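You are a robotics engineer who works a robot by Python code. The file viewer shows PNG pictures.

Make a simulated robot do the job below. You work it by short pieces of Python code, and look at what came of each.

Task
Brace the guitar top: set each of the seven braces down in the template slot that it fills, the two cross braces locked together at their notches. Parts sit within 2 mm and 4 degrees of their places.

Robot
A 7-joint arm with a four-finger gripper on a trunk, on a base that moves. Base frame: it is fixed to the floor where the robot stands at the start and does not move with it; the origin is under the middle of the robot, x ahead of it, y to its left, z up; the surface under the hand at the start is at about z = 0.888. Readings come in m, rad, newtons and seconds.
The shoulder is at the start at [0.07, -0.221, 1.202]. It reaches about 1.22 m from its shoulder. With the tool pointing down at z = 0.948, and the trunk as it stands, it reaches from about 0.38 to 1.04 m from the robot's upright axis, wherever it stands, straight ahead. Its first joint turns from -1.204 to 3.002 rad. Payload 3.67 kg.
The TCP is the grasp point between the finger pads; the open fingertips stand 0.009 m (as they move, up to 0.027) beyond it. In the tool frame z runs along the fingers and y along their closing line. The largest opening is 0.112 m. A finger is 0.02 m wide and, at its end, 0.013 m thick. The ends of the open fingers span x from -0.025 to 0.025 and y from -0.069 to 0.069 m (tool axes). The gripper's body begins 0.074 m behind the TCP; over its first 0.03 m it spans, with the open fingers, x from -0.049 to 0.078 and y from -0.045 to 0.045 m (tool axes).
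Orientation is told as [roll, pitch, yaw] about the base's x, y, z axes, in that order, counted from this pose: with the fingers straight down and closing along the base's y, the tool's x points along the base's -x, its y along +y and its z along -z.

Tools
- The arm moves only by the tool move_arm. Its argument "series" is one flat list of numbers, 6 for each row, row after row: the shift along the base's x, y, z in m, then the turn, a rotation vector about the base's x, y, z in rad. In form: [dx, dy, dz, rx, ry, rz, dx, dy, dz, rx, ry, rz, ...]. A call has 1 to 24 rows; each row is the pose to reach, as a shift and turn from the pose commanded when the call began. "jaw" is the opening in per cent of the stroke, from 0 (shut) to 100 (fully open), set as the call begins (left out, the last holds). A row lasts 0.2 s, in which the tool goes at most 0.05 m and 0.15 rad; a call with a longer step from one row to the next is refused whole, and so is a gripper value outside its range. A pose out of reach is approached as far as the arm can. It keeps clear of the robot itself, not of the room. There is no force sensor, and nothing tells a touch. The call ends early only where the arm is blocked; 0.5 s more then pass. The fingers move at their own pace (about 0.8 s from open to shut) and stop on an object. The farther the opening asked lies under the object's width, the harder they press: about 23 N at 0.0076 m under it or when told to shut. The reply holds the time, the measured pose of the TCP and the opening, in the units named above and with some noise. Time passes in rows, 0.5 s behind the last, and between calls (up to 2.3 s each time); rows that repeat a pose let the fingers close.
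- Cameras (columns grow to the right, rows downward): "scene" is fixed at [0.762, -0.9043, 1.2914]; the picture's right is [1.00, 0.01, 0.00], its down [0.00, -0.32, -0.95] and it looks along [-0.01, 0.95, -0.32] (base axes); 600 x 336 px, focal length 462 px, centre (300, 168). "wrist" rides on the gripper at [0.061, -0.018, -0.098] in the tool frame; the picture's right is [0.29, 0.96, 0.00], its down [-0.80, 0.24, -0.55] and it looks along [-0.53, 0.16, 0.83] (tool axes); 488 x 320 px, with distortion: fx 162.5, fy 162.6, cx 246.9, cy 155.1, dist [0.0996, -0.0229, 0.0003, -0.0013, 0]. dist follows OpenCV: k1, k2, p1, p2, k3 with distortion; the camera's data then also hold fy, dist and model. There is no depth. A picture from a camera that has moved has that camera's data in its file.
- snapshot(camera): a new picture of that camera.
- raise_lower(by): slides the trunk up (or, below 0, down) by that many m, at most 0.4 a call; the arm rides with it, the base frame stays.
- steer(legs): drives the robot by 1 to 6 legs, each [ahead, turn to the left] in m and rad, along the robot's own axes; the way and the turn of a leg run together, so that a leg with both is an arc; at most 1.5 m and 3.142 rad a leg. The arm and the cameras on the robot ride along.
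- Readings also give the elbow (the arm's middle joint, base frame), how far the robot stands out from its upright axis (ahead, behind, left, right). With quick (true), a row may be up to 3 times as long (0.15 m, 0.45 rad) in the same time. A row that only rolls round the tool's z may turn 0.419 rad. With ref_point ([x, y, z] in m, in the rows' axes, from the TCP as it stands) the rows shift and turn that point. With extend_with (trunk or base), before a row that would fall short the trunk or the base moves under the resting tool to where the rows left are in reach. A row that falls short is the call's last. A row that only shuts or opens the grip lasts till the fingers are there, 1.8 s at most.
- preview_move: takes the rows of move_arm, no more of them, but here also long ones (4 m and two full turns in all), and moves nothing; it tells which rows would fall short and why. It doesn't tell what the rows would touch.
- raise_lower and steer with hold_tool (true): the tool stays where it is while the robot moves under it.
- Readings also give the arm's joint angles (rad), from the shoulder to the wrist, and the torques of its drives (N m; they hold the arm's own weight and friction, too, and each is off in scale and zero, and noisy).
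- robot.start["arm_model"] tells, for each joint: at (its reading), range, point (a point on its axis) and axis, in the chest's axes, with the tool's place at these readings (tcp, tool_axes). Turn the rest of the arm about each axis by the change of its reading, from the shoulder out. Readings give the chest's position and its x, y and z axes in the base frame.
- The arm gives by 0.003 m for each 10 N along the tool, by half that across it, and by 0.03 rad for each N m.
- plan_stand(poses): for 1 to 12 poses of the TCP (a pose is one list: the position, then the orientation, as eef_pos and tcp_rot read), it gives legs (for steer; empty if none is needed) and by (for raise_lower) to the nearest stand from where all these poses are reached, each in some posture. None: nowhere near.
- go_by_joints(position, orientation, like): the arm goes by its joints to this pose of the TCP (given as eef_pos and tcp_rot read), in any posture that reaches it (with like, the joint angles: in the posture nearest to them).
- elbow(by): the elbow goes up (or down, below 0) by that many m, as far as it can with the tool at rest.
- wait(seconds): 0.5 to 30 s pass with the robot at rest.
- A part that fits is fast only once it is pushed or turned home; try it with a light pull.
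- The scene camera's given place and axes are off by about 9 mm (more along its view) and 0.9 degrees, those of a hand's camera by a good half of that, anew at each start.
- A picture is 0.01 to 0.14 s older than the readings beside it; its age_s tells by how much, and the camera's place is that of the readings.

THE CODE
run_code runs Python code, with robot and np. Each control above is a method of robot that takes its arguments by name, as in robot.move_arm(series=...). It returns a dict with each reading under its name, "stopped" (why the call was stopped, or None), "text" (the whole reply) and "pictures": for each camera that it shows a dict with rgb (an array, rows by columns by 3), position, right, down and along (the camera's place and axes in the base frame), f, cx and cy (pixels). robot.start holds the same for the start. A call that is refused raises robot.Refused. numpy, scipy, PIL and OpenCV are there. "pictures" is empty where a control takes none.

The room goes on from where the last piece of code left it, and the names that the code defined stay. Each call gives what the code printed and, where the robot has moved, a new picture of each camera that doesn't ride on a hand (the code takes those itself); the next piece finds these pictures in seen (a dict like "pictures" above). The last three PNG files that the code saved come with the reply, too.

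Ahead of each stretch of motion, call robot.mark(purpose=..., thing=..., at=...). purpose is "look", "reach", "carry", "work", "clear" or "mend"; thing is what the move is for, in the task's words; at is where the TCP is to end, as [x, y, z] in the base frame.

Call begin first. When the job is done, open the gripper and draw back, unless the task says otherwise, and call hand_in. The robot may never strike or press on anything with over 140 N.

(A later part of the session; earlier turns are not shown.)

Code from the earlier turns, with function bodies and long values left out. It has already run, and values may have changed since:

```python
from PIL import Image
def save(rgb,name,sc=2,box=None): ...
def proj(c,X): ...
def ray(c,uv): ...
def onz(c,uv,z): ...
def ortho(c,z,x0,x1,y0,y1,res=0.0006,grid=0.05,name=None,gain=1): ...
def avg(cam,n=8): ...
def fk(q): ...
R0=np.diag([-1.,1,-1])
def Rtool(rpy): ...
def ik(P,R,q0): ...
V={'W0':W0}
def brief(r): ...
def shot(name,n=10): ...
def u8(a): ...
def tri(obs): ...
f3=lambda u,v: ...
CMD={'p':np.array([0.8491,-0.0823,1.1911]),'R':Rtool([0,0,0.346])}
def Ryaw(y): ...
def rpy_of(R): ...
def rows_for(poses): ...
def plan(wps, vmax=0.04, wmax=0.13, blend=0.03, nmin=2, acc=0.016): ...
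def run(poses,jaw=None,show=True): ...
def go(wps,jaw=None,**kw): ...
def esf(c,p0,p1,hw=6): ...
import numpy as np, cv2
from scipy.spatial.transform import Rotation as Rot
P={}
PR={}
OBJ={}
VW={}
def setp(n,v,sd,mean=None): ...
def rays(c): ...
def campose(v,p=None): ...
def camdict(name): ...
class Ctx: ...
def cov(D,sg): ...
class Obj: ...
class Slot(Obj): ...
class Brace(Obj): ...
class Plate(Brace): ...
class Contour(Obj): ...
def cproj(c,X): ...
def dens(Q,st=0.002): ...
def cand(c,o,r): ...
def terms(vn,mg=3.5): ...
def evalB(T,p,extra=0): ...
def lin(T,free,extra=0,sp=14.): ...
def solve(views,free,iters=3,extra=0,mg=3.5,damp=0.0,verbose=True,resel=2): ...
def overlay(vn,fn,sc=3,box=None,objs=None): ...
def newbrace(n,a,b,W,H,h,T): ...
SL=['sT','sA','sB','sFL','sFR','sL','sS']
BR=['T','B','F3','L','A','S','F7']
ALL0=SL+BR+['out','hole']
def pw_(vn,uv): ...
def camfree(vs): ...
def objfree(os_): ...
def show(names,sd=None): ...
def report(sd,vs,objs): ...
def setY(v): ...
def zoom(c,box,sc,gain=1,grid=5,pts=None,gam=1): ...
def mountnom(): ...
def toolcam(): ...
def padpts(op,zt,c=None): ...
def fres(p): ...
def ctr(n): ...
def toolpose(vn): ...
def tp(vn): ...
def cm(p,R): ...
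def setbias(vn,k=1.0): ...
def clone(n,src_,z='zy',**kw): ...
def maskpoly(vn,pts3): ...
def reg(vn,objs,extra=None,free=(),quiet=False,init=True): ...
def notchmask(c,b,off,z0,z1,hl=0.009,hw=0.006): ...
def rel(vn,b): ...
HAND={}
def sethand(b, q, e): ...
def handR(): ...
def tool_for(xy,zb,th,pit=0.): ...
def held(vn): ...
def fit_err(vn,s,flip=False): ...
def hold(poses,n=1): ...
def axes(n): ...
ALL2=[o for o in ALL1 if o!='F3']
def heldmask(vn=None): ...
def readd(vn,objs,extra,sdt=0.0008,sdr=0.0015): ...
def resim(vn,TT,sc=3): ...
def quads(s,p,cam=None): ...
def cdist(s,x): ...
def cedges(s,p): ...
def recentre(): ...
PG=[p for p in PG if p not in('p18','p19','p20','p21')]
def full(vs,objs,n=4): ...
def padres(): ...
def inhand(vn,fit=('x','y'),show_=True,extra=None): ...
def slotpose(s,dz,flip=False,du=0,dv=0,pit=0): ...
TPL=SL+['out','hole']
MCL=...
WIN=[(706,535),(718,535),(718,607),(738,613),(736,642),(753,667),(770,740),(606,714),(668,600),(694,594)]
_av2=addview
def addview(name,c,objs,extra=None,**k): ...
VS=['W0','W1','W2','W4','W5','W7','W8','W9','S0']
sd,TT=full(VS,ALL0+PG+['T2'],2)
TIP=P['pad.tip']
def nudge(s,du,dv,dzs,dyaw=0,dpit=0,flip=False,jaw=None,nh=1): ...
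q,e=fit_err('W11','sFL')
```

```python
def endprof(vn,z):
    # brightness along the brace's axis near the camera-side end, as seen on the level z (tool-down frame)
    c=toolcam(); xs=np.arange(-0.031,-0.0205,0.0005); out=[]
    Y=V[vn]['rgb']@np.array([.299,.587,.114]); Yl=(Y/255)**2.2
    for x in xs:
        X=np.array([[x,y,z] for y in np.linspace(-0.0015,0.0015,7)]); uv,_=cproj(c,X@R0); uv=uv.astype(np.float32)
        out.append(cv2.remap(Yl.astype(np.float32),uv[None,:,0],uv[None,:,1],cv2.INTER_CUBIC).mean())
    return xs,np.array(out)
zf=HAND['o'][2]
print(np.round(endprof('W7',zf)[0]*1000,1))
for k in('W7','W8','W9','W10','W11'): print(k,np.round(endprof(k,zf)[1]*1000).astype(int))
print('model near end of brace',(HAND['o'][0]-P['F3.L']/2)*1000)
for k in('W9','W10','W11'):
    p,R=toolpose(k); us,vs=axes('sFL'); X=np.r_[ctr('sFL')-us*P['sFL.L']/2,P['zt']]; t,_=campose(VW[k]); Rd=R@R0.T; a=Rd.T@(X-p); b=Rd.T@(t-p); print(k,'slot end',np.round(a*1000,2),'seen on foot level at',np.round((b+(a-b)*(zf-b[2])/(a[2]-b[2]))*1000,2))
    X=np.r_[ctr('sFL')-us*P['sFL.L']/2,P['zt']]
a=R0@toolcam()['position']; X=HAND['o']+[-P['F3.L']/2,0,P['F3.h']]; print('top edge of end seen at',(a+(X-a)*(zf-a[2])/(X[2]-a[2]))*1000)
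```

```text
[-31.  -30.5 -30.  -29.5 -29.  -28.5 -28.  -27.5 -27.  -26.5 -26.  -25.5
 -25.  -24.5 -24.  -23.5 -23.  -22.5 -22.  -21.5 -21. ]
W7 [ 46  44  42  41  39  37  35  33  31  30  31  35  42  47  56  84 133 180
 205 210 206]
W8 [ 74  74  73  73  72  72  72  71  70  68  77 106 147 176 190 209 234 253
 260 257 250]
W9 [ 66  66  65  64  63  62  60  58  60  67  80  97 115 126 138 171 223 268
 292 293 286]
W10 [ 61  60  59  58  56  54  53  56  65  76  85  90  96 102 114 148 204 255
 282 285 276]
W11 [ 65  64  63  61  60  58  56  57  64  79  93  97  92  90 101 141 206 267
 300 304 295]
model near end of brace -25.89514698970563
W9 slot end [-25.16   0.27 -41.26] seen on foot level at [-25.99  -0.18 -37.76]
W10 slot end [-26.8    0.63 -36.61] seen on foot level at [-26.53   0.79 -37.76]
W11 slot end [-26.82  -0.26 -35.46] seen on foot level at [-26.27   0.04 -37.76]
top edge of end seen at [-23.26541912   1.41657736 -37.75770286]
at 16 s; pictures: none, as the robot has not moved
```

```python
dz=0.002
P['zy']+=dz; PR['zy']=(P['zy'],0.05)
for b in BR:
    for k in 'Hh': P[b+'.'+k]-=dz
P['peg.H']-=dz; PR['peg.H']=(P['peg.H'],0.001)
for b in BR: PR[b+'.h']=(0.008,0.0001)
HAND['o'][2]+=dz; HAND['o'][0]+=0.00017
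robot.mark(purpose='carry',thing='finger brace',at=[float(x) for x in slotpose('sFL',-P['dslot'])[0]])
r=nudge('sFL',-0.00055,0.0,[0.003,0.003,0.0015,-0.0005])
c=shot('W12'); reg('W12',TPL,extra=heldmask()); q,e=fit_err('W12','sFL')
print(np.round(endprof('W12',zf)[1]*1000).astype(int))
Image.fromarray(np.hstack([zoom(V[k],(230,85,280,135),14,1.3,gam=.8) for k in('W11','W12')])).save('b.png')
```

```text
t 16.6 pos [0.8383, 0.2341, 0.9365] rpy [-0.001, -0.001, 0.355] open 0.0072 stopped None
  q [2.421, -0.264, 0.159, 1.861, 0.169, -0.531, 0.14] tau [40.29, 11.68, -3.52, -11.45, -0.14, 0.12, 0.11] chest [0.1689, 0.0288, 1.2029]
  rows 5 meas-cmd mm [ 1.6 -0.2 -0.1] mrad [-1.   1.4  1.3]
W12.tx=0.13±0.09  W12.ty=-0.73±0.11  W12.tz=-1.38±0.03  W12.rx=-1.30±0.51  W12.ry=-0.53±0.34  W12.rz=-0.17±0.25
W12 seen tcp [837.4 233.6 937.9] rpy [ -2.1  -1.9 355.5] | seen-cmd [ 0.8 -0.7  1.3] [-1.8  0.1  1.8] | seen-read [-0.9 -0.5  1.4] [-0.8 -1.2  0.5]
   rms {'sA': 6.1, 'sB': 6.4, 'sFR': 3.8, 'sS': 6.4, 'out': 10.0, 'hole': 3.7}
  F3 foot in sFL frame mm [ 0.09  0.29 -3.36] mrad [-2.1  0.1 -1.2] ends y [0.32 0.26] z [-3.36 -3.36]
[ 58  59  58  57  56  55  53  51  49  48  46  43  40  41  54  96 169 241
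 282 287 277]
at 17 s; pictures: scene, b.png
```

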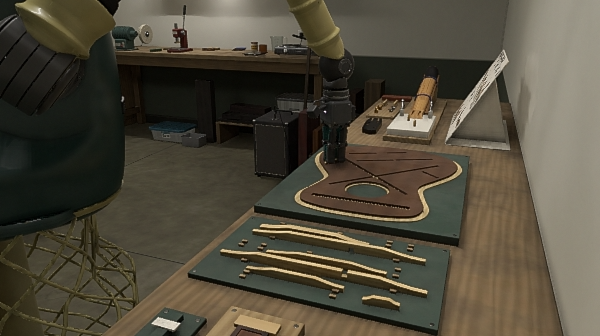

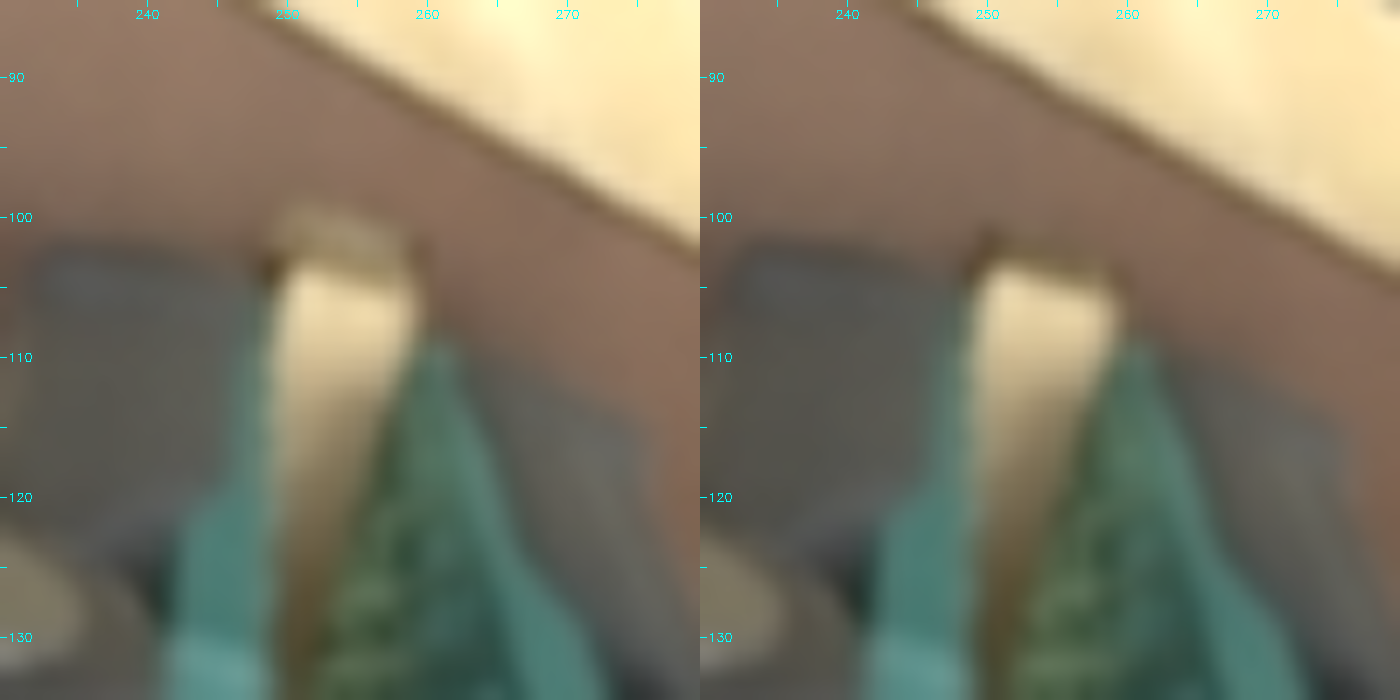

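```python
r=nudge('sFL',0,0,[-0.002,-0.0032],nh=0)
c=shot('W13'); reg('W13',TPL,extra=heldmask()); q,e=fit_err('W13','sFL')
def seat(n,b,s,flip=False):
    setp('zs',P['zt']-P['dslot'],0.002) if 'zs' not in P else None
    o=clone(n,b,x=P[s+'.x'],y=P[s+'.y'],th=P[s+'.th']+(np.pi if flip else 0)); setp(n+'.z',P['zt']-P['dslot'],0.003); o.m['z']=n+'.z'
    setp(n+'.pit',0,0.02); setp(n+'.rol',0,0.0001); o.m.update(pit=n+'.pit',rol=n+'.rol'); return o
if q[2]<-0.005:
    robot.mark(purpose='clear',thing='finger brace',at=[float(x) for x in CMD['p']+[0.005,-0.04,0.06]])
    poses=[(CMD['p'],CMD['R'])]+plan([(CMD['p']+[0,0,0.035],CMD['R']),(CMD['p']+[0.005,-0.04,0.06],Rot.from_rotvec([0,0,-0.05]).as_matrix()@CMD['R'])],acc=0.012)
    r=run(poses,jaw=11.5)
    c=shot('W14'); seat('F3s','F3','sFL'); TPL1=[o for o in TPL if o!='sFL']+['F3s']
    reg('W14',TPL1,free=['F3s.x','F3s.y','F3s.th']); overlay('W14','a.png')
```

```text
t 17.3 pos [0.8381, 0.2335, 0.9351] rpy [-0.001, 0.001, 0.355] open 0.0072 stopped None
  q [2.416, -0.264, 0.159, 1.859, 0.169, -0.531, 0.14] tau [37.62, 11.23, -3.34, -10.13, -0.12, 0.01, 0.0] chest [0.1686, 0.0286, 1.203]
  rows 2 meas-cmd mm [ 1.4 -0.8  1.7] mrad [-1.7  3.2  1.3]
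W13.tx=-0.23±0.09  W13.ty=0.71±0.11  W13.tz=0.26±0.03  W13.rx=-0.04±0.51  W13.ry=0.20±0.34  W13.rz=-1.11±0.26
W13 seen tcp [837.6 233.5 935.4] rpy [-2.500e+00  3.000e-01  3.559e+02] | seen-cmd [ 1.  -0.8  2. ] [-2.9  2.   2.2] | seen-read [-0.5 -0.   0.3] [-1.2 -1.2  0.9]
   rms {'sA': 6.3, 'sB': 5.7, 'sFR': 3.8, 'sS': 5.1, 'out': 9.8, 'hole': 3.0}
  F3 foot in sFL frame mm [ 0.17  0.12 -5.87] mrad [-2.5  2.2 -0.8] ends y [0.14 0.1 ] z [-5.81 -5.92]
t 19.4 pos [0.8423, 0.1961, 0.994] rpy [0.001, -0.006, 0.309] open 0.0128 stopped None
  q [2.522, -0.209, 0.133, 1.913, 0.162, -0.585, 0.134] tau [37.1, 9.0, -3.45, -11.41, -0.1, -0.04, 0.11] chest [0.169, 0.0288, 1.2029]
  rows 6 meas-cmd mm [0.6 1.8 0.6] mrad [ 2.5 -2.8  5.3]
W14.tx=0.73±0.04  W14.ty=-0.87±0.09  W14.tz=0.36±0.03  W14.rx=-0.34±0.34  W14.ry=1.37±0.16  W14.rz=0.88±0.17  F3s.x=838.68±0.36  F3s.y=232.80±1.08  F3s.th=309.90±47.88
W14 seen tcp [842.7 194.3 993.7] rpy [  0.5  -6.1 310.3] | seen-cmd [1.  0.  0.3] [ 2.  -3.   6.6] | seen-read [ 0.4 -1.8 -0.3] [-0.4 -0.3  1.3]
   rms {'sA': 5.8, 'sB': 5.9, 'sFR': 4.6, 'out': 7.4, 'hole': 7.7, 'F3s': 3.3}
at 19 s; pictures: scene, a.png
```

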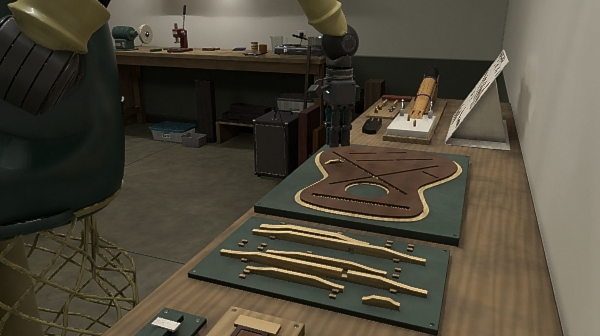

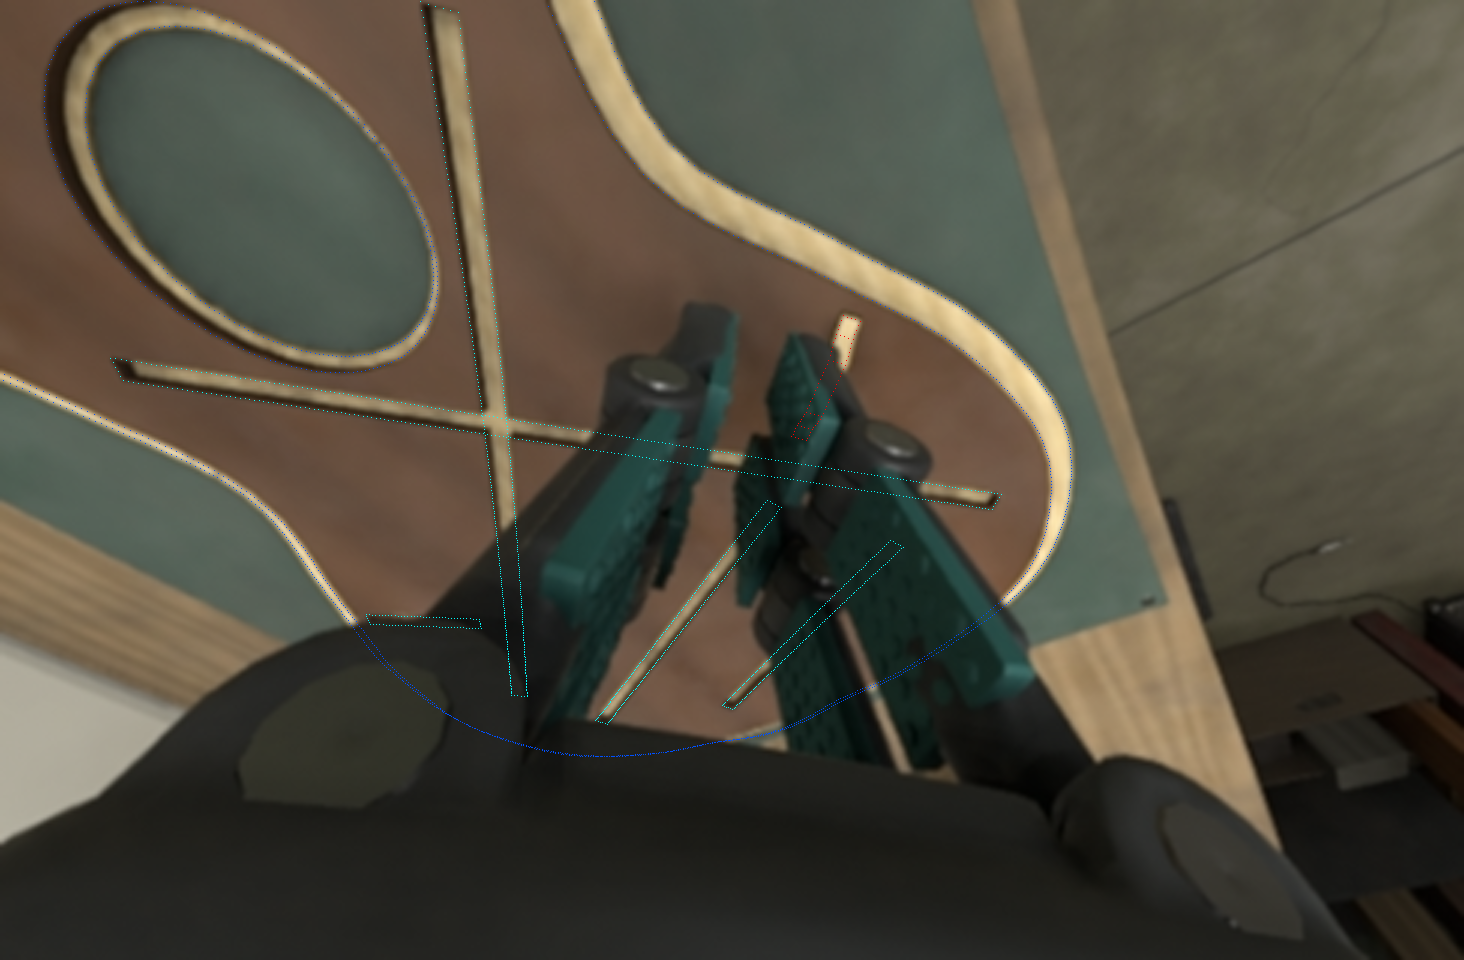

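```python
BIAS={'p':np.array([0.0008,-0.0002,0.0005]),'r':np.array([0.003,-0.001,0.003])}
TRAY=['T2','B','L','A','S','F7']; LAND=['F3s','sT','sA','sB','sFR','sL','sS','out','hole']
def nm(c):
    out=[]
    if 'A' in TRAY: out+=notchmask(c,'A',0.0515,0.008,0.017)
    if 'B' in TRAY: out+=notchmask(c,'B',0.035,0,0.009)
    return out
def grasp_pose(b,tip,du=0,flip=False,dv=0):
    u_,v_=axes(b); return np.r_[ctr(b)+du*u_+dv*v_,P['zy']+tip+TIP],Ryaw(P[OBJ[b].m['th']]+(np.pi if flip else 0))
for k in 'xy': P['F3s.'+k]=P['sFL.'+k]
P['F3s.th']=P['sFL.th']
robot.mark(purpose='reach',thing='second finger brace',at=[float(x) for x in grasp_pose('F7',0.0085)[0]])
r=go([cm(*grasp_pose('F7',0.065)),cm(*grasp_pose('F7',0.023))],blend=0.04,vmax=0.045)
c=shot('W15'); reg('W15',TRAY+LAND+PG,extra=nm(c)); overlay('W15','a.png'); rel('W15','F7')
```

```text
t 23.1 pos [0.8708, -0.3546, 0.9382] rpy [-0.006, -0.001, -0.288] open 0.0128 stopped None
  q [2.566, 0.407, -0.569, 2.012, 0.019, -0.438, -0.068] tau [29.82, -20.96, -1.67, -9.98, -0.08, -0.02, -0.01] chest [0.1682, 0.0284, 1.2024]
  rows 16 meas-cmd mm [-0.2 -0.2  0.2] mrad [-3.  -0.2  3.7]
W15.tx=-0.54±0.04  W15.ty=0.10±0.06  W15.tz=0.84±0.05  W15.rx=3.21±0.31  W15.ry=4.32±0.27  W15.rz=-4.50±0.20
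W15 seen tcp [ 871.7 -355.6  938.3] rpy [  -3.2    3.7 -281.9] | seen-cmd [ 0.7 -1.1  0.3] [1.  3.4 9.8] | seen-read [ 0.9 -1.   0.1] [4.  3.7 6.1]
   rms {'T2': 8.1, 'B': 5.6, 'L': 4.8, 'A': 6.1, 'S': 7.8, 'F7': 2.2, 'out': 8.6}
  tips in F7 frame mm [ 0.07 -0.99 22.81] mrad [-3.2  3.7  6.8]
at 23 s; pictures: scene, a.png
```

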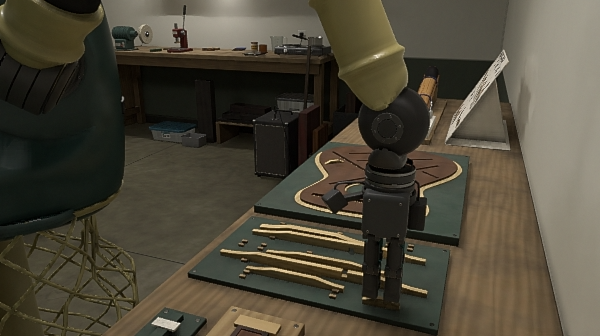

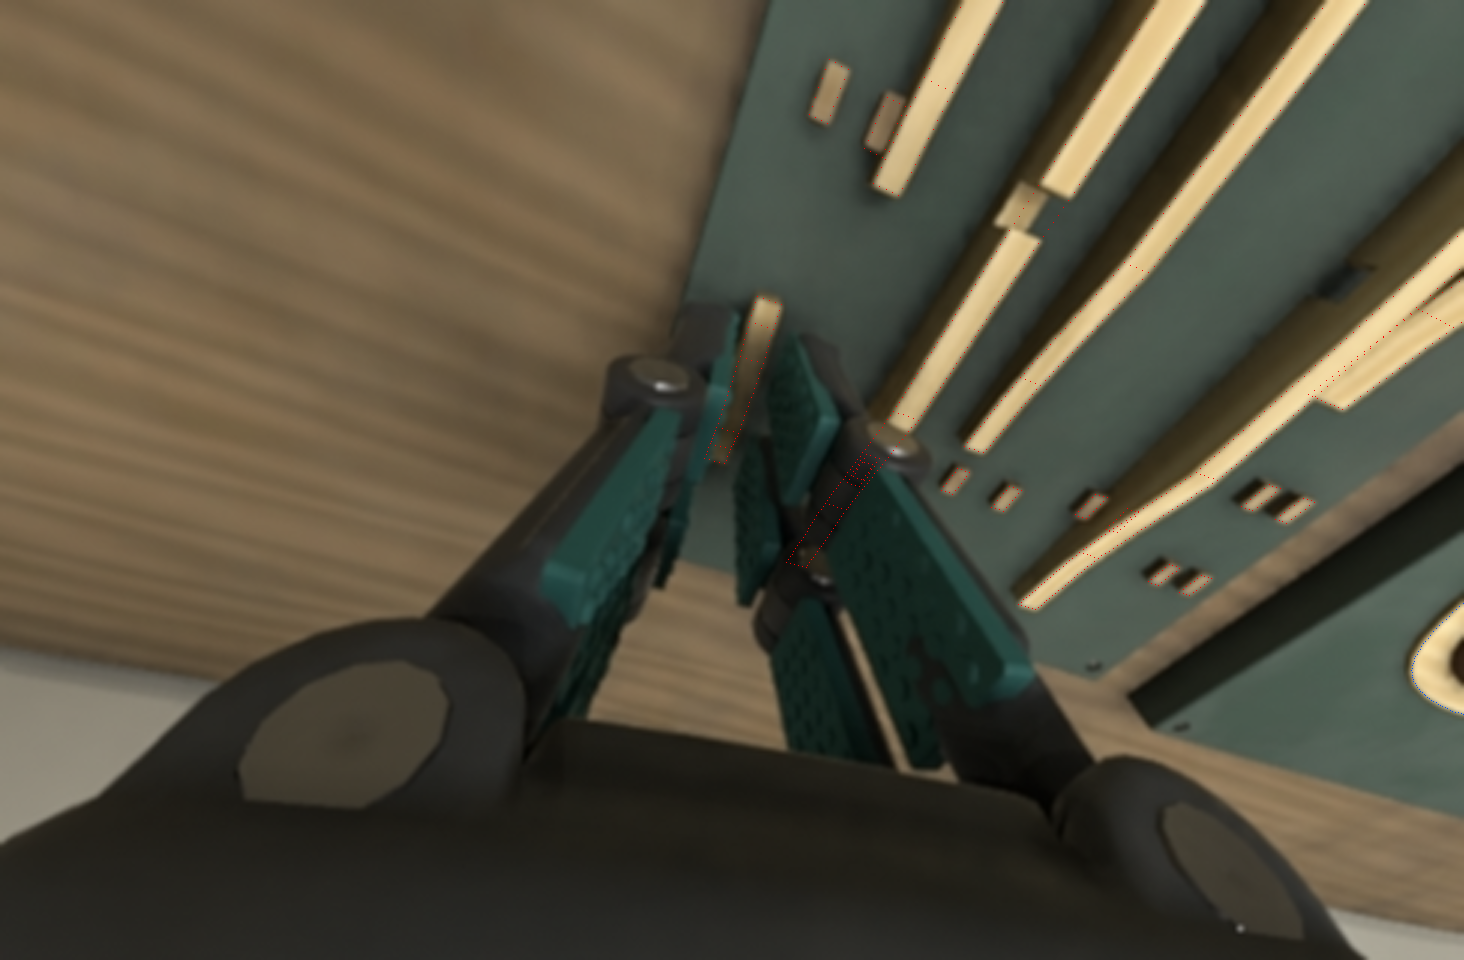

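```python
readd('W15',TRAY+LAND+PG,nm(V['W15'])); readd('W14',[o for o in TPL1],None); readd('W10',TPL,heldmask())
OBJ['F3s'].passive=True
VS=['W0','W1','W2','W4','W5','W7','W8','W9','W14','W15','S0']
sd,TT=full(VS,ALL0+PG+['T2'],3); report(sd,VS,SL+BR+['T2']); TIP=P['pad.tip']; tp('W15'); rel('W15','F7')
```

```text
[838.08 233.06] [ 780.81 -271.77] 0.9063 0.34437 6.549
[838.07 233.05] [ 780.83 -271.78] 0.90627 0.3443 6.534
[838.05 233.06] [ 780.81 -271.77] 0.90628 0.34429 6.519
m.tx=0.36±0.12  m.ty=-0.16±0.25  m.tz=7.47±0.50  m.rx=9.44±0.76  m.ry=8.92±0.75  m.rz=-4.43±0.90
s.tx=2.53±1.00  s.ty=1.86±0.70  s.tz=-6.69±1.45  s.rx=-4.99±0.93  s.ry=-1.19±1.32  s.rz=0.05±0.43
m.cx=-0.54±0.08  m.cy=-0.45±0.12  m.f=-0.32±0.99  m.sig=0.77±0.00  s.cx=0.09±0.37  s.cy=0.01±0.40  s.f=0.09±0.89  s.sig=0.24±0.01  pad.tip=26.50±0.53  pad.xo=24.58±0.13  pad.xi=5.18±0.11  pad.g=0.40±0.15  pad.z0=8.95±0.39
zt=906.28±0.68  zy=889.54±0.69  dslot=5.92±0.02  dtop=2.78±0.06  out.rim=10.77±0.07  hole.rim=4.02±0.03  peg.L=9.53±0.04  peg.W=4.55±0.03  peg.H=4.98±0.05
W0.tx=-0.10  W0.ty=-1.12  W0.tz=-0.51  W0.rx=1.46  W0.ry=-2.40  W0.rz=0.14
W1.tx=0.25  W1.ty=-0.47  W1.tz=0.29  W1.rx=0.50  W1.ry=-0.62  W1.rz=1.24
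W2.tx=0.07  W2.ty=0.08  W2.tz=0.16  W2.rx=-0.81  W2.ry=0.89  W2.rz=-0.76
W4.tx=0.51  W4.ty=1.49  W4.tz=-0.97  W4.rx=-0.81  W4.ry=0.55  W4.rz=0.12
W5.tx=0.85  W5.ty=-0.29  W5.tz=0.03  W5.rx=-0.23  W5.ry=0.01  W5.rz=0.32
W7.tx=-0.44  W7.ty=0.22  W7.tz=-0.19  W7.rx=-0.01  W7.ry=-1.87  W7.rz=0.04
W8.tx=-0.60  W8.ty=0.25  W8.tz=0.11  W8.rx=-0.10  W8.ry=-1.08  W8.rz=-0.28
W9.tx=-0.72  W9.ty=0.27  W9.tz=-0.56  W9.rx=1.29  W9.ry=-0.94  W9.rz=1.04
W14.tx=0.45  W14.ty=-0.66  W14.tz=-0.03  W14.rx=-0.23  W14.ry=0.97  W14.rz=1.00
W15.tx=0.28  W15.ty=-0.39  W15.tz=0.17  W15.rx=1.07  W15.ry=2.33  W15.rz=-3.39
sT.x=875.87±0.43  sT.y=-14.16±0.32  sT.th=-353.33±1.14  sT.L=208.35±0.47  sT.W=13.82±0.04
sA.x=911.79±0.49  sA.y=178.77±0.48  sA.th=-1140.51±1.10  sA.L=345.43±0.51  sA.W=8.85±0.04
sB.x=961.32±0.56  sB.y=149.17±0.46  sB.th=431.17±1.09  sB.L=314.65±0.68  sB.W=8.91±0.03
sFL.x=838.05±0.55  sFL.y=233.06±0.52  sFL.th=356.45±4.25  sFL.L=53.13±0.58  sFL.W=7.82±0.16
sFR.x=1066.55±0.66  sFR.y=148.80±0.60  sFR.th=-1074.10±9.72  sFR.L=54.22±0.71  sFR.W=7.60±0.25
sL.x=1001.11±0.70  sL.y=261.61±0.59  sL.th=73.79±1.59  sL.L=205.73±0.78  sL.W=7.92±0.20
sS.x=964.68±2.05  sS.y=322.98±0.67  sS.th=61.16±3.53  sS.L=162.30±3.93  sS.W=7.85±0.30
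T.x=750.76±0.37  T.y=-137.03±0.31  T.th=-354.72±1.13  T.L=209.48±0.29  T.W=12.65±0.02  T.H=16.83±0.06  T.h=8.20±0.05  T.T=58.87±0.26  tap.f=231.65±5.24  tap.g=432.55±4.22
B.x=813.88±0.40  B.y=-188.27±0.34  B.th=-346.53±1.08  B.L=314.34±0.46  B.W=7.60±0.02  B.H=16.92±0.05  B.h=8.11±0.05  B.T=70.99±0.27  tap.f=231.65±5.24  tap.g=432.55±4.22
F3.x=741.39±0.39  F3.y=-191.96±0.35  F3.th=-392.83±1.81  F3.L=52.40±0.24  F3.W=6.57±0.04  F3.H=13.99±0.14  F3.h=8.07±0.08  F3.T=14.97±0.33  tap.f=231.65±5.24  tap.g=432.55±4.22
L.x=794.61±0.41  L.y=-246.13±0.38  L.th=-338.71±1.10  L.L=205.06±0.29  L.W=6.76±0.02  L.H=14.78±0.05  L.h=8.25±0.05  L.T=56.83±0.25  tap.f=231.65±5.24  tap.g=432.55±4.22
A.x=780.81±0.44  A.y=-271.77±0.40  A.th=-354.91±1.10  A.L=344.29±0.56  A.W=7.82±0.01  A.H=16.90±0.05  A.h=8.14±0.06  A.T=71.24±0.33  tap.f=231.65±5.24  tap.g=432.55±4.22
S.x=745.49±0.43  S.y=-292.65±0.42  S.th=-352.99±1.13  S.L=161.17±0.23  S.W=6.73±0.02  S.H=14.81±0.05  S.h=8.11±0.05  S.T=44.45±0.14  tap.f=231.65±5.24  tap.g=432.55±4.22
F7.x=871.45±0.51  F7.y=-354.11±0.49  F7.th=-287.78±2.82  F7.L=52.79±0.26  F7.W=6.75±0.07  F7.H=13.75±0.07  F7.h=8.21±0.06  F7.T=14.89±0.23  tap.f=231.65±5.24  tap.g=432.55±4.22
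T2.x=776.72±0.36  T2.y=-152.33±0.32  T2.th=-363.72±1.11  T.L=209.48±0.29  T.W=12.65±0.02  T.H=16.83±0.06  T.h=8.20±0.05  T.T=58.87±0.26  tap.f=231.65±5.24  tap.g=432.55±4.22
W15 seen tcp [ 871.1 -355.   938.7] rpy [  -3.6    1.3 -283.9] | seen-cmd [ 0.1 -0.5  0.7] [-0.   1.3  7.8] | seen-read [ 0.3 -0.4  0.5] [3.  1.5 4.1]
  tips in F7 frame mm [-0.12 -1.   22.66] mrad [-3.6  1.3  3.9]
at 23 s; pictures: none, as the robot has not moved
```

```python
setbias('W15')
r=go([cm(*grasp_pose('F7',0.016)),cm(*grasp_pose('F7',0.0085))],acc=0.006,blend=0.004)
r=run([(CMD['p'],CMD['R'])],jaw=0)
TRAY.remove('F7'); c=shot('W16'); reg('W16',TRAY+LAND+PG,extra=nm(c)); q,e=rel('W16','F7'); sethand('F7',q,e)
print(inhand('W16')); zf=HAND['o'][2]; print(np.round(endprof('W16',zf)[1]*1000).astype(int))
a=R0@toolcam()['position']; X=HAND['o']+[-P['F7.L']/2,0,P['F7.h']]; print('top edge of end seen at',(a+(X-a)*(zf-a[2])/(X[2]-a[2]))*1000)
```

```text
t 24.2 pos [0.8722, -0.3551, 0.9233] rpy [-0.006, 0.001, -0.292] open 0.0128 stopped None
  q [2.541, 0.419, -0.559, 2.009, 0.023, -0.419, -0.065] tau [30.2, -20.31, -1.65, -9.69, -0.14, -0.14, 0.04] chest [0.1687, 0.0285, 1.2024]
  rows 3 meas-cmd mm [ 0.9 -1.5 -0.5] mrad [-5.5  4.   3.6]
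t 24.7 pos [0.8725, -0.3547, 0.9228] rpy [-0.002, -0.005, -0.293] open 0.0072 stopped None
  q [2.545, 0.421, -0.557, 2.012, 0.023, -0.408, -0.066] tau [31.1, -20.35, -1.21, -8.94, -0.06, -0.19, 0.02] chest [0.1687, 0.0284, 1.2024]
  rows 1 meas-cmd mm [ 1.2 -1.1 -1. ] mrad [-3.4 -2.9  2.6]
W16.tx=-0.17±0.03  W16.ty=-0.14±0.05  W16.tz=-1.70±0.05  W16.rx=0.36±0.28  W16.ry=1.84±0.31  W16.rz=0.38±0.22
W16 seen tcp [ 872.3 -353.5  924.1] rpy [  -0.9   -4.9 -292.3] | seen-cmd [1.  0.1 0.3] [-2.3 -3.2  3.4] | seen-read [-0.2  1.2  1.3] [ 1.1 -0.2  0.8]
   rms {'T2': 5.9, 'B': 5.7, 'L': 4.6, 'A': 7.4, 'S': 8.2, 'out': 2.8}
  tips in F7 frame mm [0.82 0.77 8.07] mrad [-0.9 -4.9 -4.5]
held.x=-1.24±0.18  held.y=-0.41±0.13
(array([-0.00124398, -0.00041038, -0.03456956]), 0.0)
[ 70  69  67  65  62  59  59  62  71  81  95 136 206 284 329 335 328 316
 302 283 264]
top edge of end seen at [-25.14137527   1.17467475 -34.5695602 ]
at 25 s; pictures: scene, h.png
```

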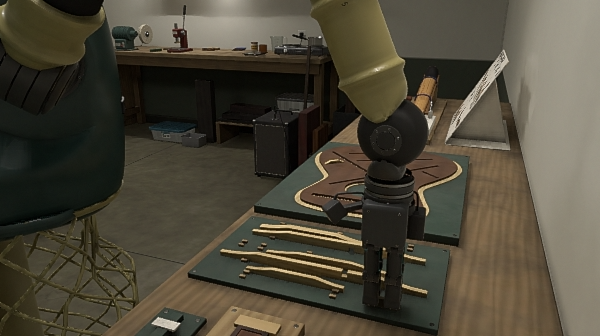

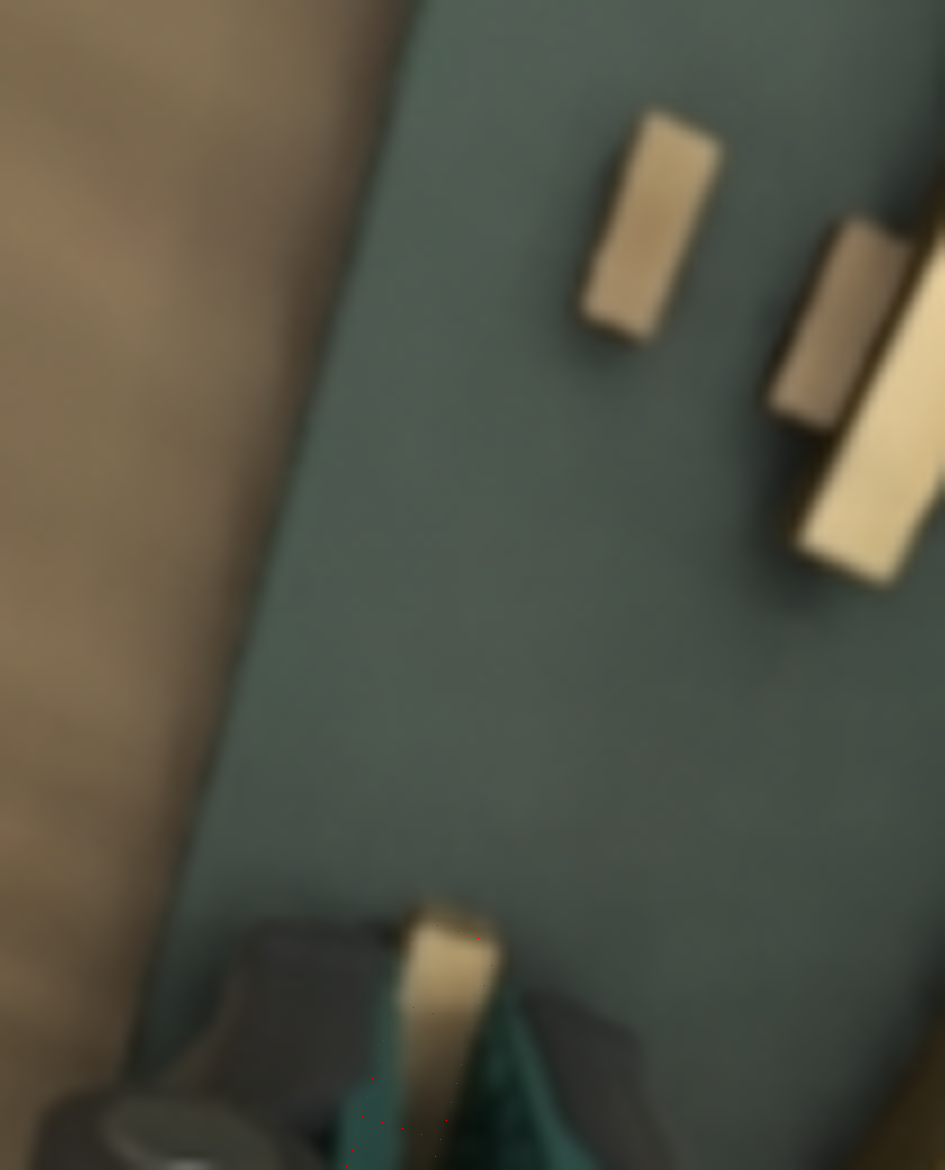

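```python
def latprof(vn,x,z):
    c=toolcam(); ys=np.arange(-0.006,0.00601,0.0005); Yl=((V[vn]['rgb']@np.array([.299,.587,.114]))/255)**2.2; out=[]
    for y in ys:
        X=np.array([[x+dx,y,z] for dx in np.linspace(-0.0005,0.0005,5)]); uv=cproj(c,X@R0)[0].astype(np.float32)
        out.append(cv2.remap(Yl.astype(np.float32),uv[None,:,0],uv[None,:,1],cv2.INTER_CUBIC).mean())
    out=np.array(out); i=12; top=np.median(out[9:16]); l=(top+out[2])/2; r_=(top+out[-3])/2
    yl=np.interp(l,out[2:10],ys[2:10]); yr=np.interp(r_,out[-3:14:-1],ys[-3:14:-1])
    print(vn,np.round(out*1000).astype(int),'edges',round(yl*1000,2),round(yr*1000,2),'mid',round((yl+yr)*500,2))
for k in('W7','W9','W12'): latprof(k,-0.0235,-0.0357+0.0083)
latprof('W16',-0.0248,zf+0.0083)
HAND['o'][0]=-0.00063
us,vs=axes('sFR')
robot.mark(purpose='carry',thing='second finger brace',at=[float(x) for x in slotpose('sFR',-P['dslot'])[0]])
BIAS={'p':np.array([0.0008,-0.0003,0.001]),'r':np.array([0.0,0.001,0.003])}
poses=plan([(CMD['p']+[0,0,0.065],CMD['R']),cm(*slotpose('sFR',0.05,dv=-0.055))],blend=0.04,vmax=0.045)
print(robot.preview_move(series=rows_for(poses))['text'])
r=run(hold(poses))
c=shot('W17'); reg('W17',TRAY+LAND+PG,extra=nm(c)+heldmask()); overlay('W17','a.png'); fit_err('W17','sFR'); latprof('W17',-0.0248,zf+0.0083); print(np.round(endprof('W17',zf)[1]*1000).astype(int))
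```

```text
W7 [ 21  22  22  26  37  74 133 184 209 209 206 203 201 197 193 190 186 175
 149  99  51  29  23  24  22] edges -3.18 3.37 mid 0.09
W9 [ 35  36  37  44  59 104 178 248 286 289 284 282 282 279 270 258 242 210
 166 110  63  44  39  39  36] edges -3.13 3.05 mid -0.04
W12 [ 28  28  28  37  62 125 204 257 280 276 267 261 258 255 251 242 229 199
 157 102  58  42  38  37  32] edges -3.39 3.09 mid -0.15
W16 [ 18  18  21  28  63 139 243 313 330 329 322 312 303 296 287 278 260 230
 169  94  47  26  26  26  25] edges -3.39 3.03 mid -0.18
every row is in reach
t 28.3 pos [1.0174, 0.1226, 0.9903] rpy [0.0, -0.008, -1.074] open 0.0072 stopped None
  q [2.309, -0.23, -0.213, 1.564, 0.424, -0.812, 1.145] tau [46.43, 5.45, -7.22, -13.13, 0.0, 0.09, 0.05] chest [0.1685, 0.0287, 1.2027]
  rows 16 meas-cmd mm [-0.2  0.1  0.4] mrad [-2.7 -0.5  3.1]
W17.tx=1.18±0.04  W17.ty=-0.48±0.04  W17.tz=-0.82±0.02  W17.rx=-1.26±0.18  W17.ry=-1.45±0.13  W17.rz=-1.22±0.09
W17 seen tcp [1018.2  123.3  991.3] rpy [-6.000e-01 -8.500e+00 -1.073e+03] | seen-cmd [0.6 0.8 1.5] [-3.4 -0.2  4.1] | seen-read [0.8 0.7 1. ] [-0.7  0.3  1. ]
   rms {'T2': 4.9, 'B': 7.2, 'L': 4.7, 'A': 6.8, 'sT': 5.4, 'sA': 9.7, 'sB': 7.7, 'sFR': 5.6, 'sL': 8.8, 'out': 5.6, 'hole': 6.5}
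  F7 foot in sFR frame mm [ -0.96 -54.67  50.46] mrad [-0.6 -3.5  1.1] ends y [-54.7  -54.64] z [50.36 50.55]
W17 [ 44  51  66  87 133 190 243 273 270 259 245 234 225 217 213 211 201 181
 141  94  65  51  49  49  45] edges -3.89 3.04 mid -0.42
[ 71  71  70  69  68  66  70  93 143 195 226 242 257 266 266 264 259 249
 233 214 197]
at 28 s; pictures: scene, a.png
```

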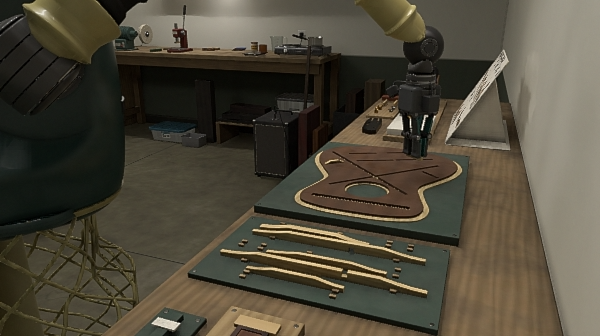

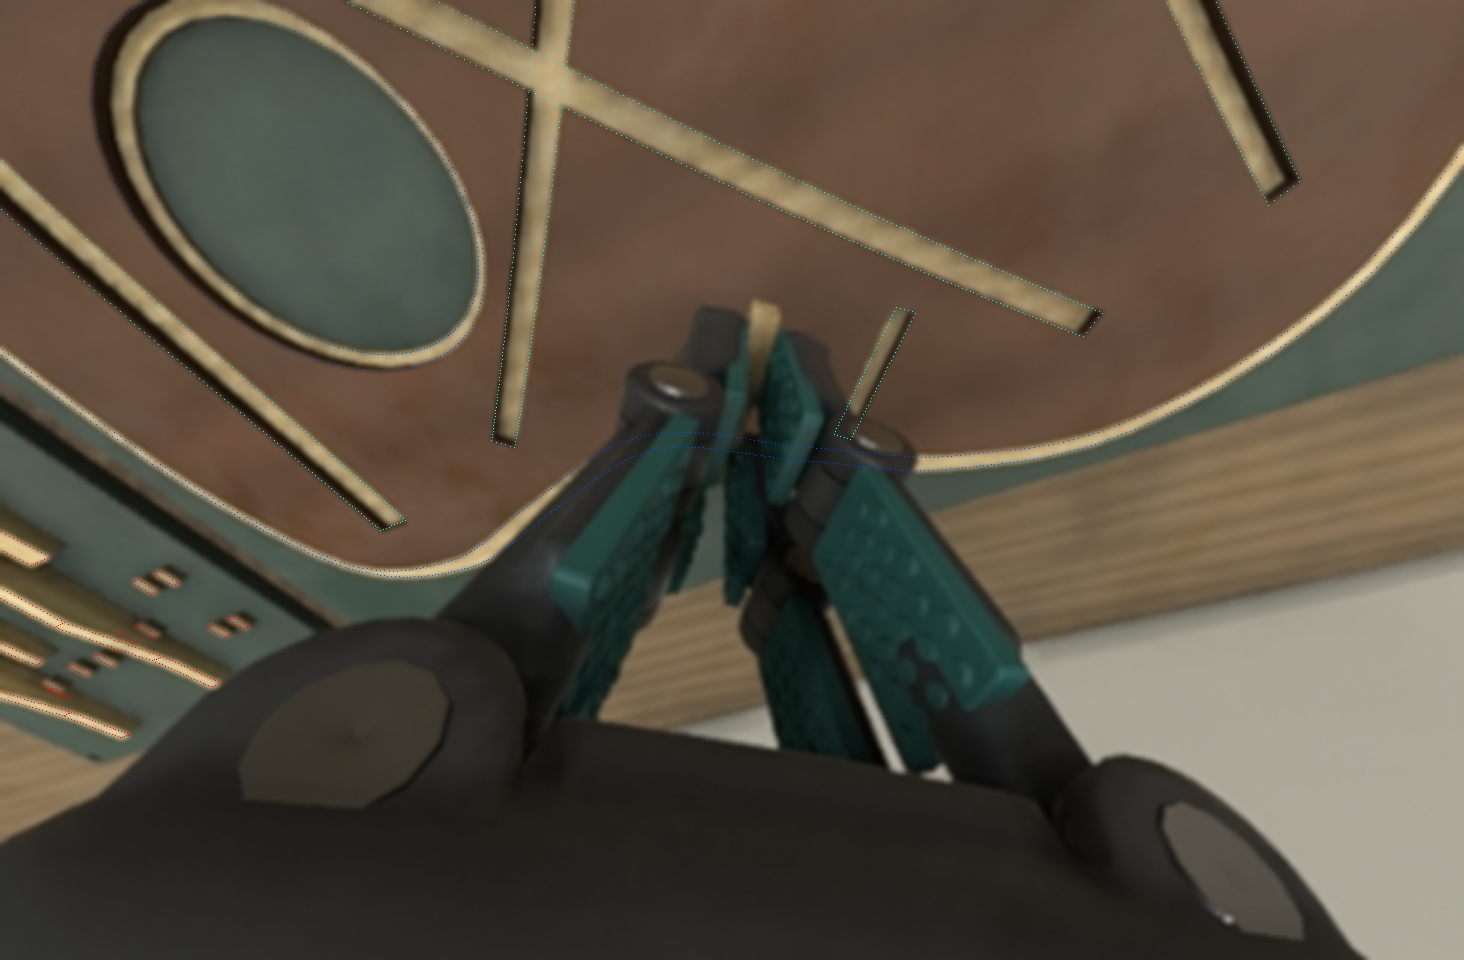

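```python
readd('W17',TRAY+LAND+PG,nm(V['W17'])+heldmask())
VS=['W0','W1','W2','W4','W5','W7','W8','W9','W14','W15','W17','S0']
sd,TT=full(VS,ALL0+PG+['T2'],2); TIP=P['pad.tip']
for o in SL: show(OBJ[o].names()[:5],sd)
show(['zt','zy','F7.L','F3.L']); tp('W17')
def near_end_ctr(s,b,clear=0.0011):
    # along-slot shift that puts the brace half the play from the slot's camera-side end
    return -P[s+'.L']/2+clear/2+P[OBJ[b].m['L']]/2
du0=near_end_ctr('sFR','F7'); print('du0',du0)
setbias('W17'); HAND['o'][1]=-0.00015
r=run(hold(plan([cm(*slotpose('sFR',0.028,du=du0)),cm(*slotpose('sFR',0.0025,du=du0))],acc=0.012,blend=0.02)))
c=shot('W18'); reg('W18',TRAY+LAND+PG,extra=nm(c)+heldmask()); overlay('W18','a.png'); q,e=fit_err('W18','sFR'); print(np.round(endprof('W18',zf)[1]*1000).astype(int))
```

```text
[838.   232.52] [ 780.71 -271.93] 0.90654 0.34423 6.54
[838.   232.54] [ 780.73 -271.93] 0.90652 0.34428 6.554
sT.x=876.09±0.36  sT.y=-14.68±0.28  sT.th=-355.05±1.04  sT.L=209.01±0.34  sT.W=13.81±0.04
sA.x=911.74±0.42  sA.y=178.22±0.39  sA.th=-1140.45±1.03  sA.L=345.10±0.45  sA.W=8.76±0.03
sB.x=961.20±0.44  sB.y=148.59±0.37  sB.th=429.86±1.01  sB.L=314.41±0.43  sB.W=8.84±0.02
sFL.x=838.00±0.50  sFL.y=232.54±0.44  sFL.th=355.45±4.24  sFL.L=53.07±0.58  sFL.W=7.80±0.16
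sFR.x=1066.33±0.52  sFR.y=147.64±0.46  sFR.th=-1057.90±4.91  sFR.L=53.44±0.42  sFR.W=7.71±0.17
sL.x=1000.96±0.56  sL.y=260.96±0.48  sL.th=73.90±1.26  sL.L=205.62±0.56  sL.W=7.85±0.05
sS.x=964.59±2.04  sS.y=322.24±0.56  sS.th=60.11±3.50  sS.L=162.22±3.96  sS.W=7.83±0.30
zt=906.52  zy=889.74  F7.L=52.81  F3.L=52.40
W17 seen tcp [1018.2  122.7  991.2] rpy [-6.0000e-01 -7.8000e+00 -1.0731e+03] | seen-cmd [0.6 0.2 1.4] [-2.8  0.1  4. ] | seen-read [0.8 0.1 0.9] [-0.1  0.6  0.9]
du0 0.00023277200784421054
t 29.9 pos [1.0665, 0.1465, 0.9418] rpy [0.004, 0.001, -1.065] open 0.0072 stopped None
  q [2.168, -0.213, -0.225, 1.389, 0.417, -0.836, 1.171] tau [50.76, 4.89, -6.66, -13.68, 0.0, -0.01, -0.02] chest [0.1686, 0.0287, 1.2027]
  rows 6 meas-cmd mm [ 0.3 -0.4 -0.4] mrad [ 4.3 -0.5 -3.1]
W18.tx=-0.90±0.08  W18.ty=-0.00±0.07  W18.tz=-1.08±0.03  W18.rx=-0.20±0.47  W18.ry=0.84±0.31  W18.rz=0.78±0.09
W18 seen tcp [1066.5  146.1  942.8] rpy [ 4.6000e+00  4.0000e-01 -1.0636e+03] | seen-cmd [ 0.2 -0.9  0.6] [ 4.1 -1.2 -1.7] | seen-read [-0.  -0.4  1. ] [-0.2 -0.8  1.4]
   rms {'sT': 4.5, 'sA': 7.3, 'sB': 10.4, 'sFR': 2.2, 'sL': 8.6, 'out': 9.7, 'hole': 4.8}
  F7 foot in sFR frame mm [ 0.79 -0.66  1.76] mrad [ 4.6  5.4 -5.7] ends y [-0.51 -0.81] z [1.9  1.62]
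[ 56  55  55  57  66  78  86  88  93 102 114 141 188 240 272 278 274 262
 245 227 211]
at 30 s; pictures: scene, a.png
```

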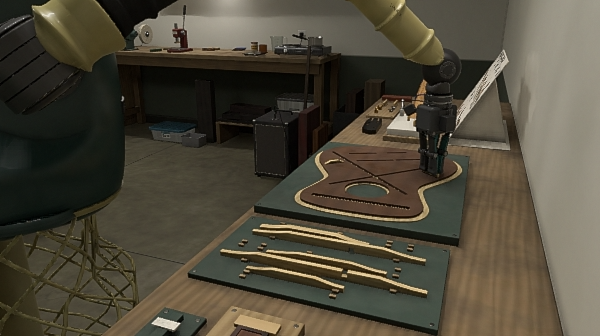

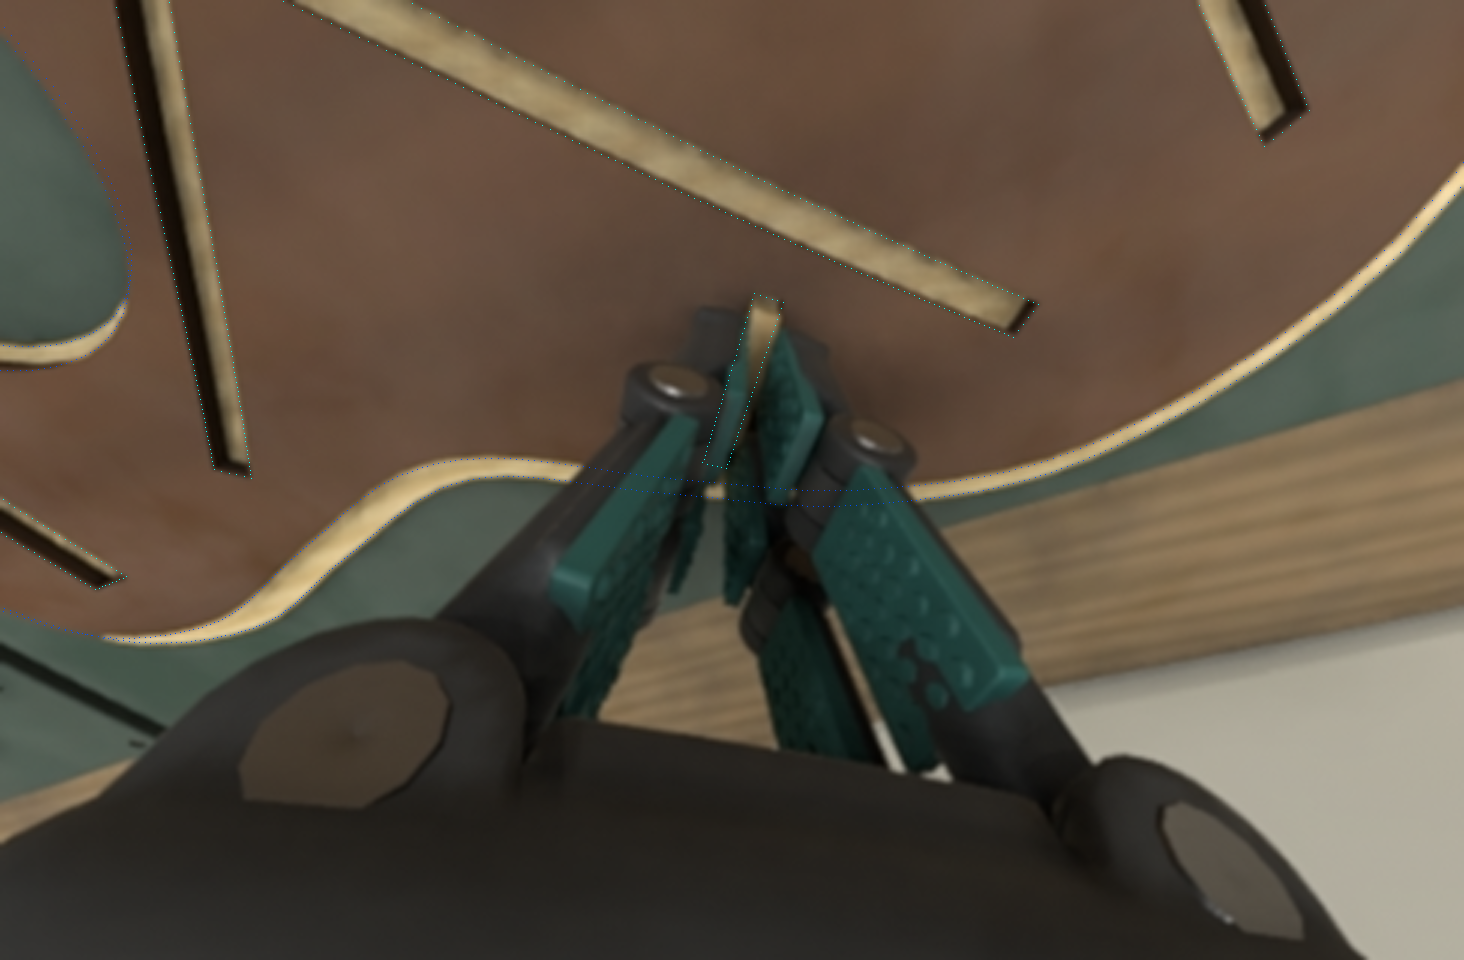

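```python
r=nudge('sFR',-0.0007,0.00066,[-0.0005,-0.002,-0.004],dyaw=0.003)
c=shot('W19'); reg('W19',TRAY+LAND+PG,extra=nm(c)+heldmask()); q,e=fit_err('W19','sFR'); print(np.round(endprof('W19',zf)[1]*1000).astype(int))
Image.fromarray(np.hstack([zoom(V[k],(230,85,280,135),14,1.3,gam=.8) for k in('W18','W19')])).save('b.png')
```

```text
t 30.7 pos [1.0667, 0.149, 0.9408] rpy [0.004, -0.002, -1.055] open 0.0072 stopped None
  q [2.164, -0.213, -0.225, 1.386, 0.414, -0.834, 1.168] tau [47.12, 4.85, -7.77, -12.5, -0.05, 0.24, 0.04] chest [0.168, 0.0287, 1.2028]
  rows 4 meas-cmd mm [0.3 1.1 2.6] mrad [ 1.7 -1.9  3.9]
W19.tx=-1.93±0.08  W19.ty=1.04±0.07  W19.tz=-1.63±0.03  W19.rx=-0.02±0.48  W19.ry=2.22±0.31  W19.rz=0.60±0.09
W19 seen tcp [1066.7  146.8  941.3] rpy [    6.1    -1.2 -1054.2] | seen-cmd [ 0.2 -1.1  3.1] [ 3.4 -3.4  4.7] | seen-read [-0.  -2.2  0.5] [ 1.7 -1.5  0.8]
   rms {'sT': 4.5, 'sA': 7.0, 'sB': 9.8, 'sFR': 1.7, 'sL': 8.9, 'out': 10.2, 'hole': 4.5}
  F7 foot in sFR frame mm [ 0.33 -0.08  0.23] mrad [6.1 3.7 3.7] ends y [-0.18  0.02] z [0.32 0.13]
[ 53  53  52  50  51  56  66  76  86  95 106 133 180 232 264 271 267 255
 240 223 208]
at 31 s; pictures: scene, b.png
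```

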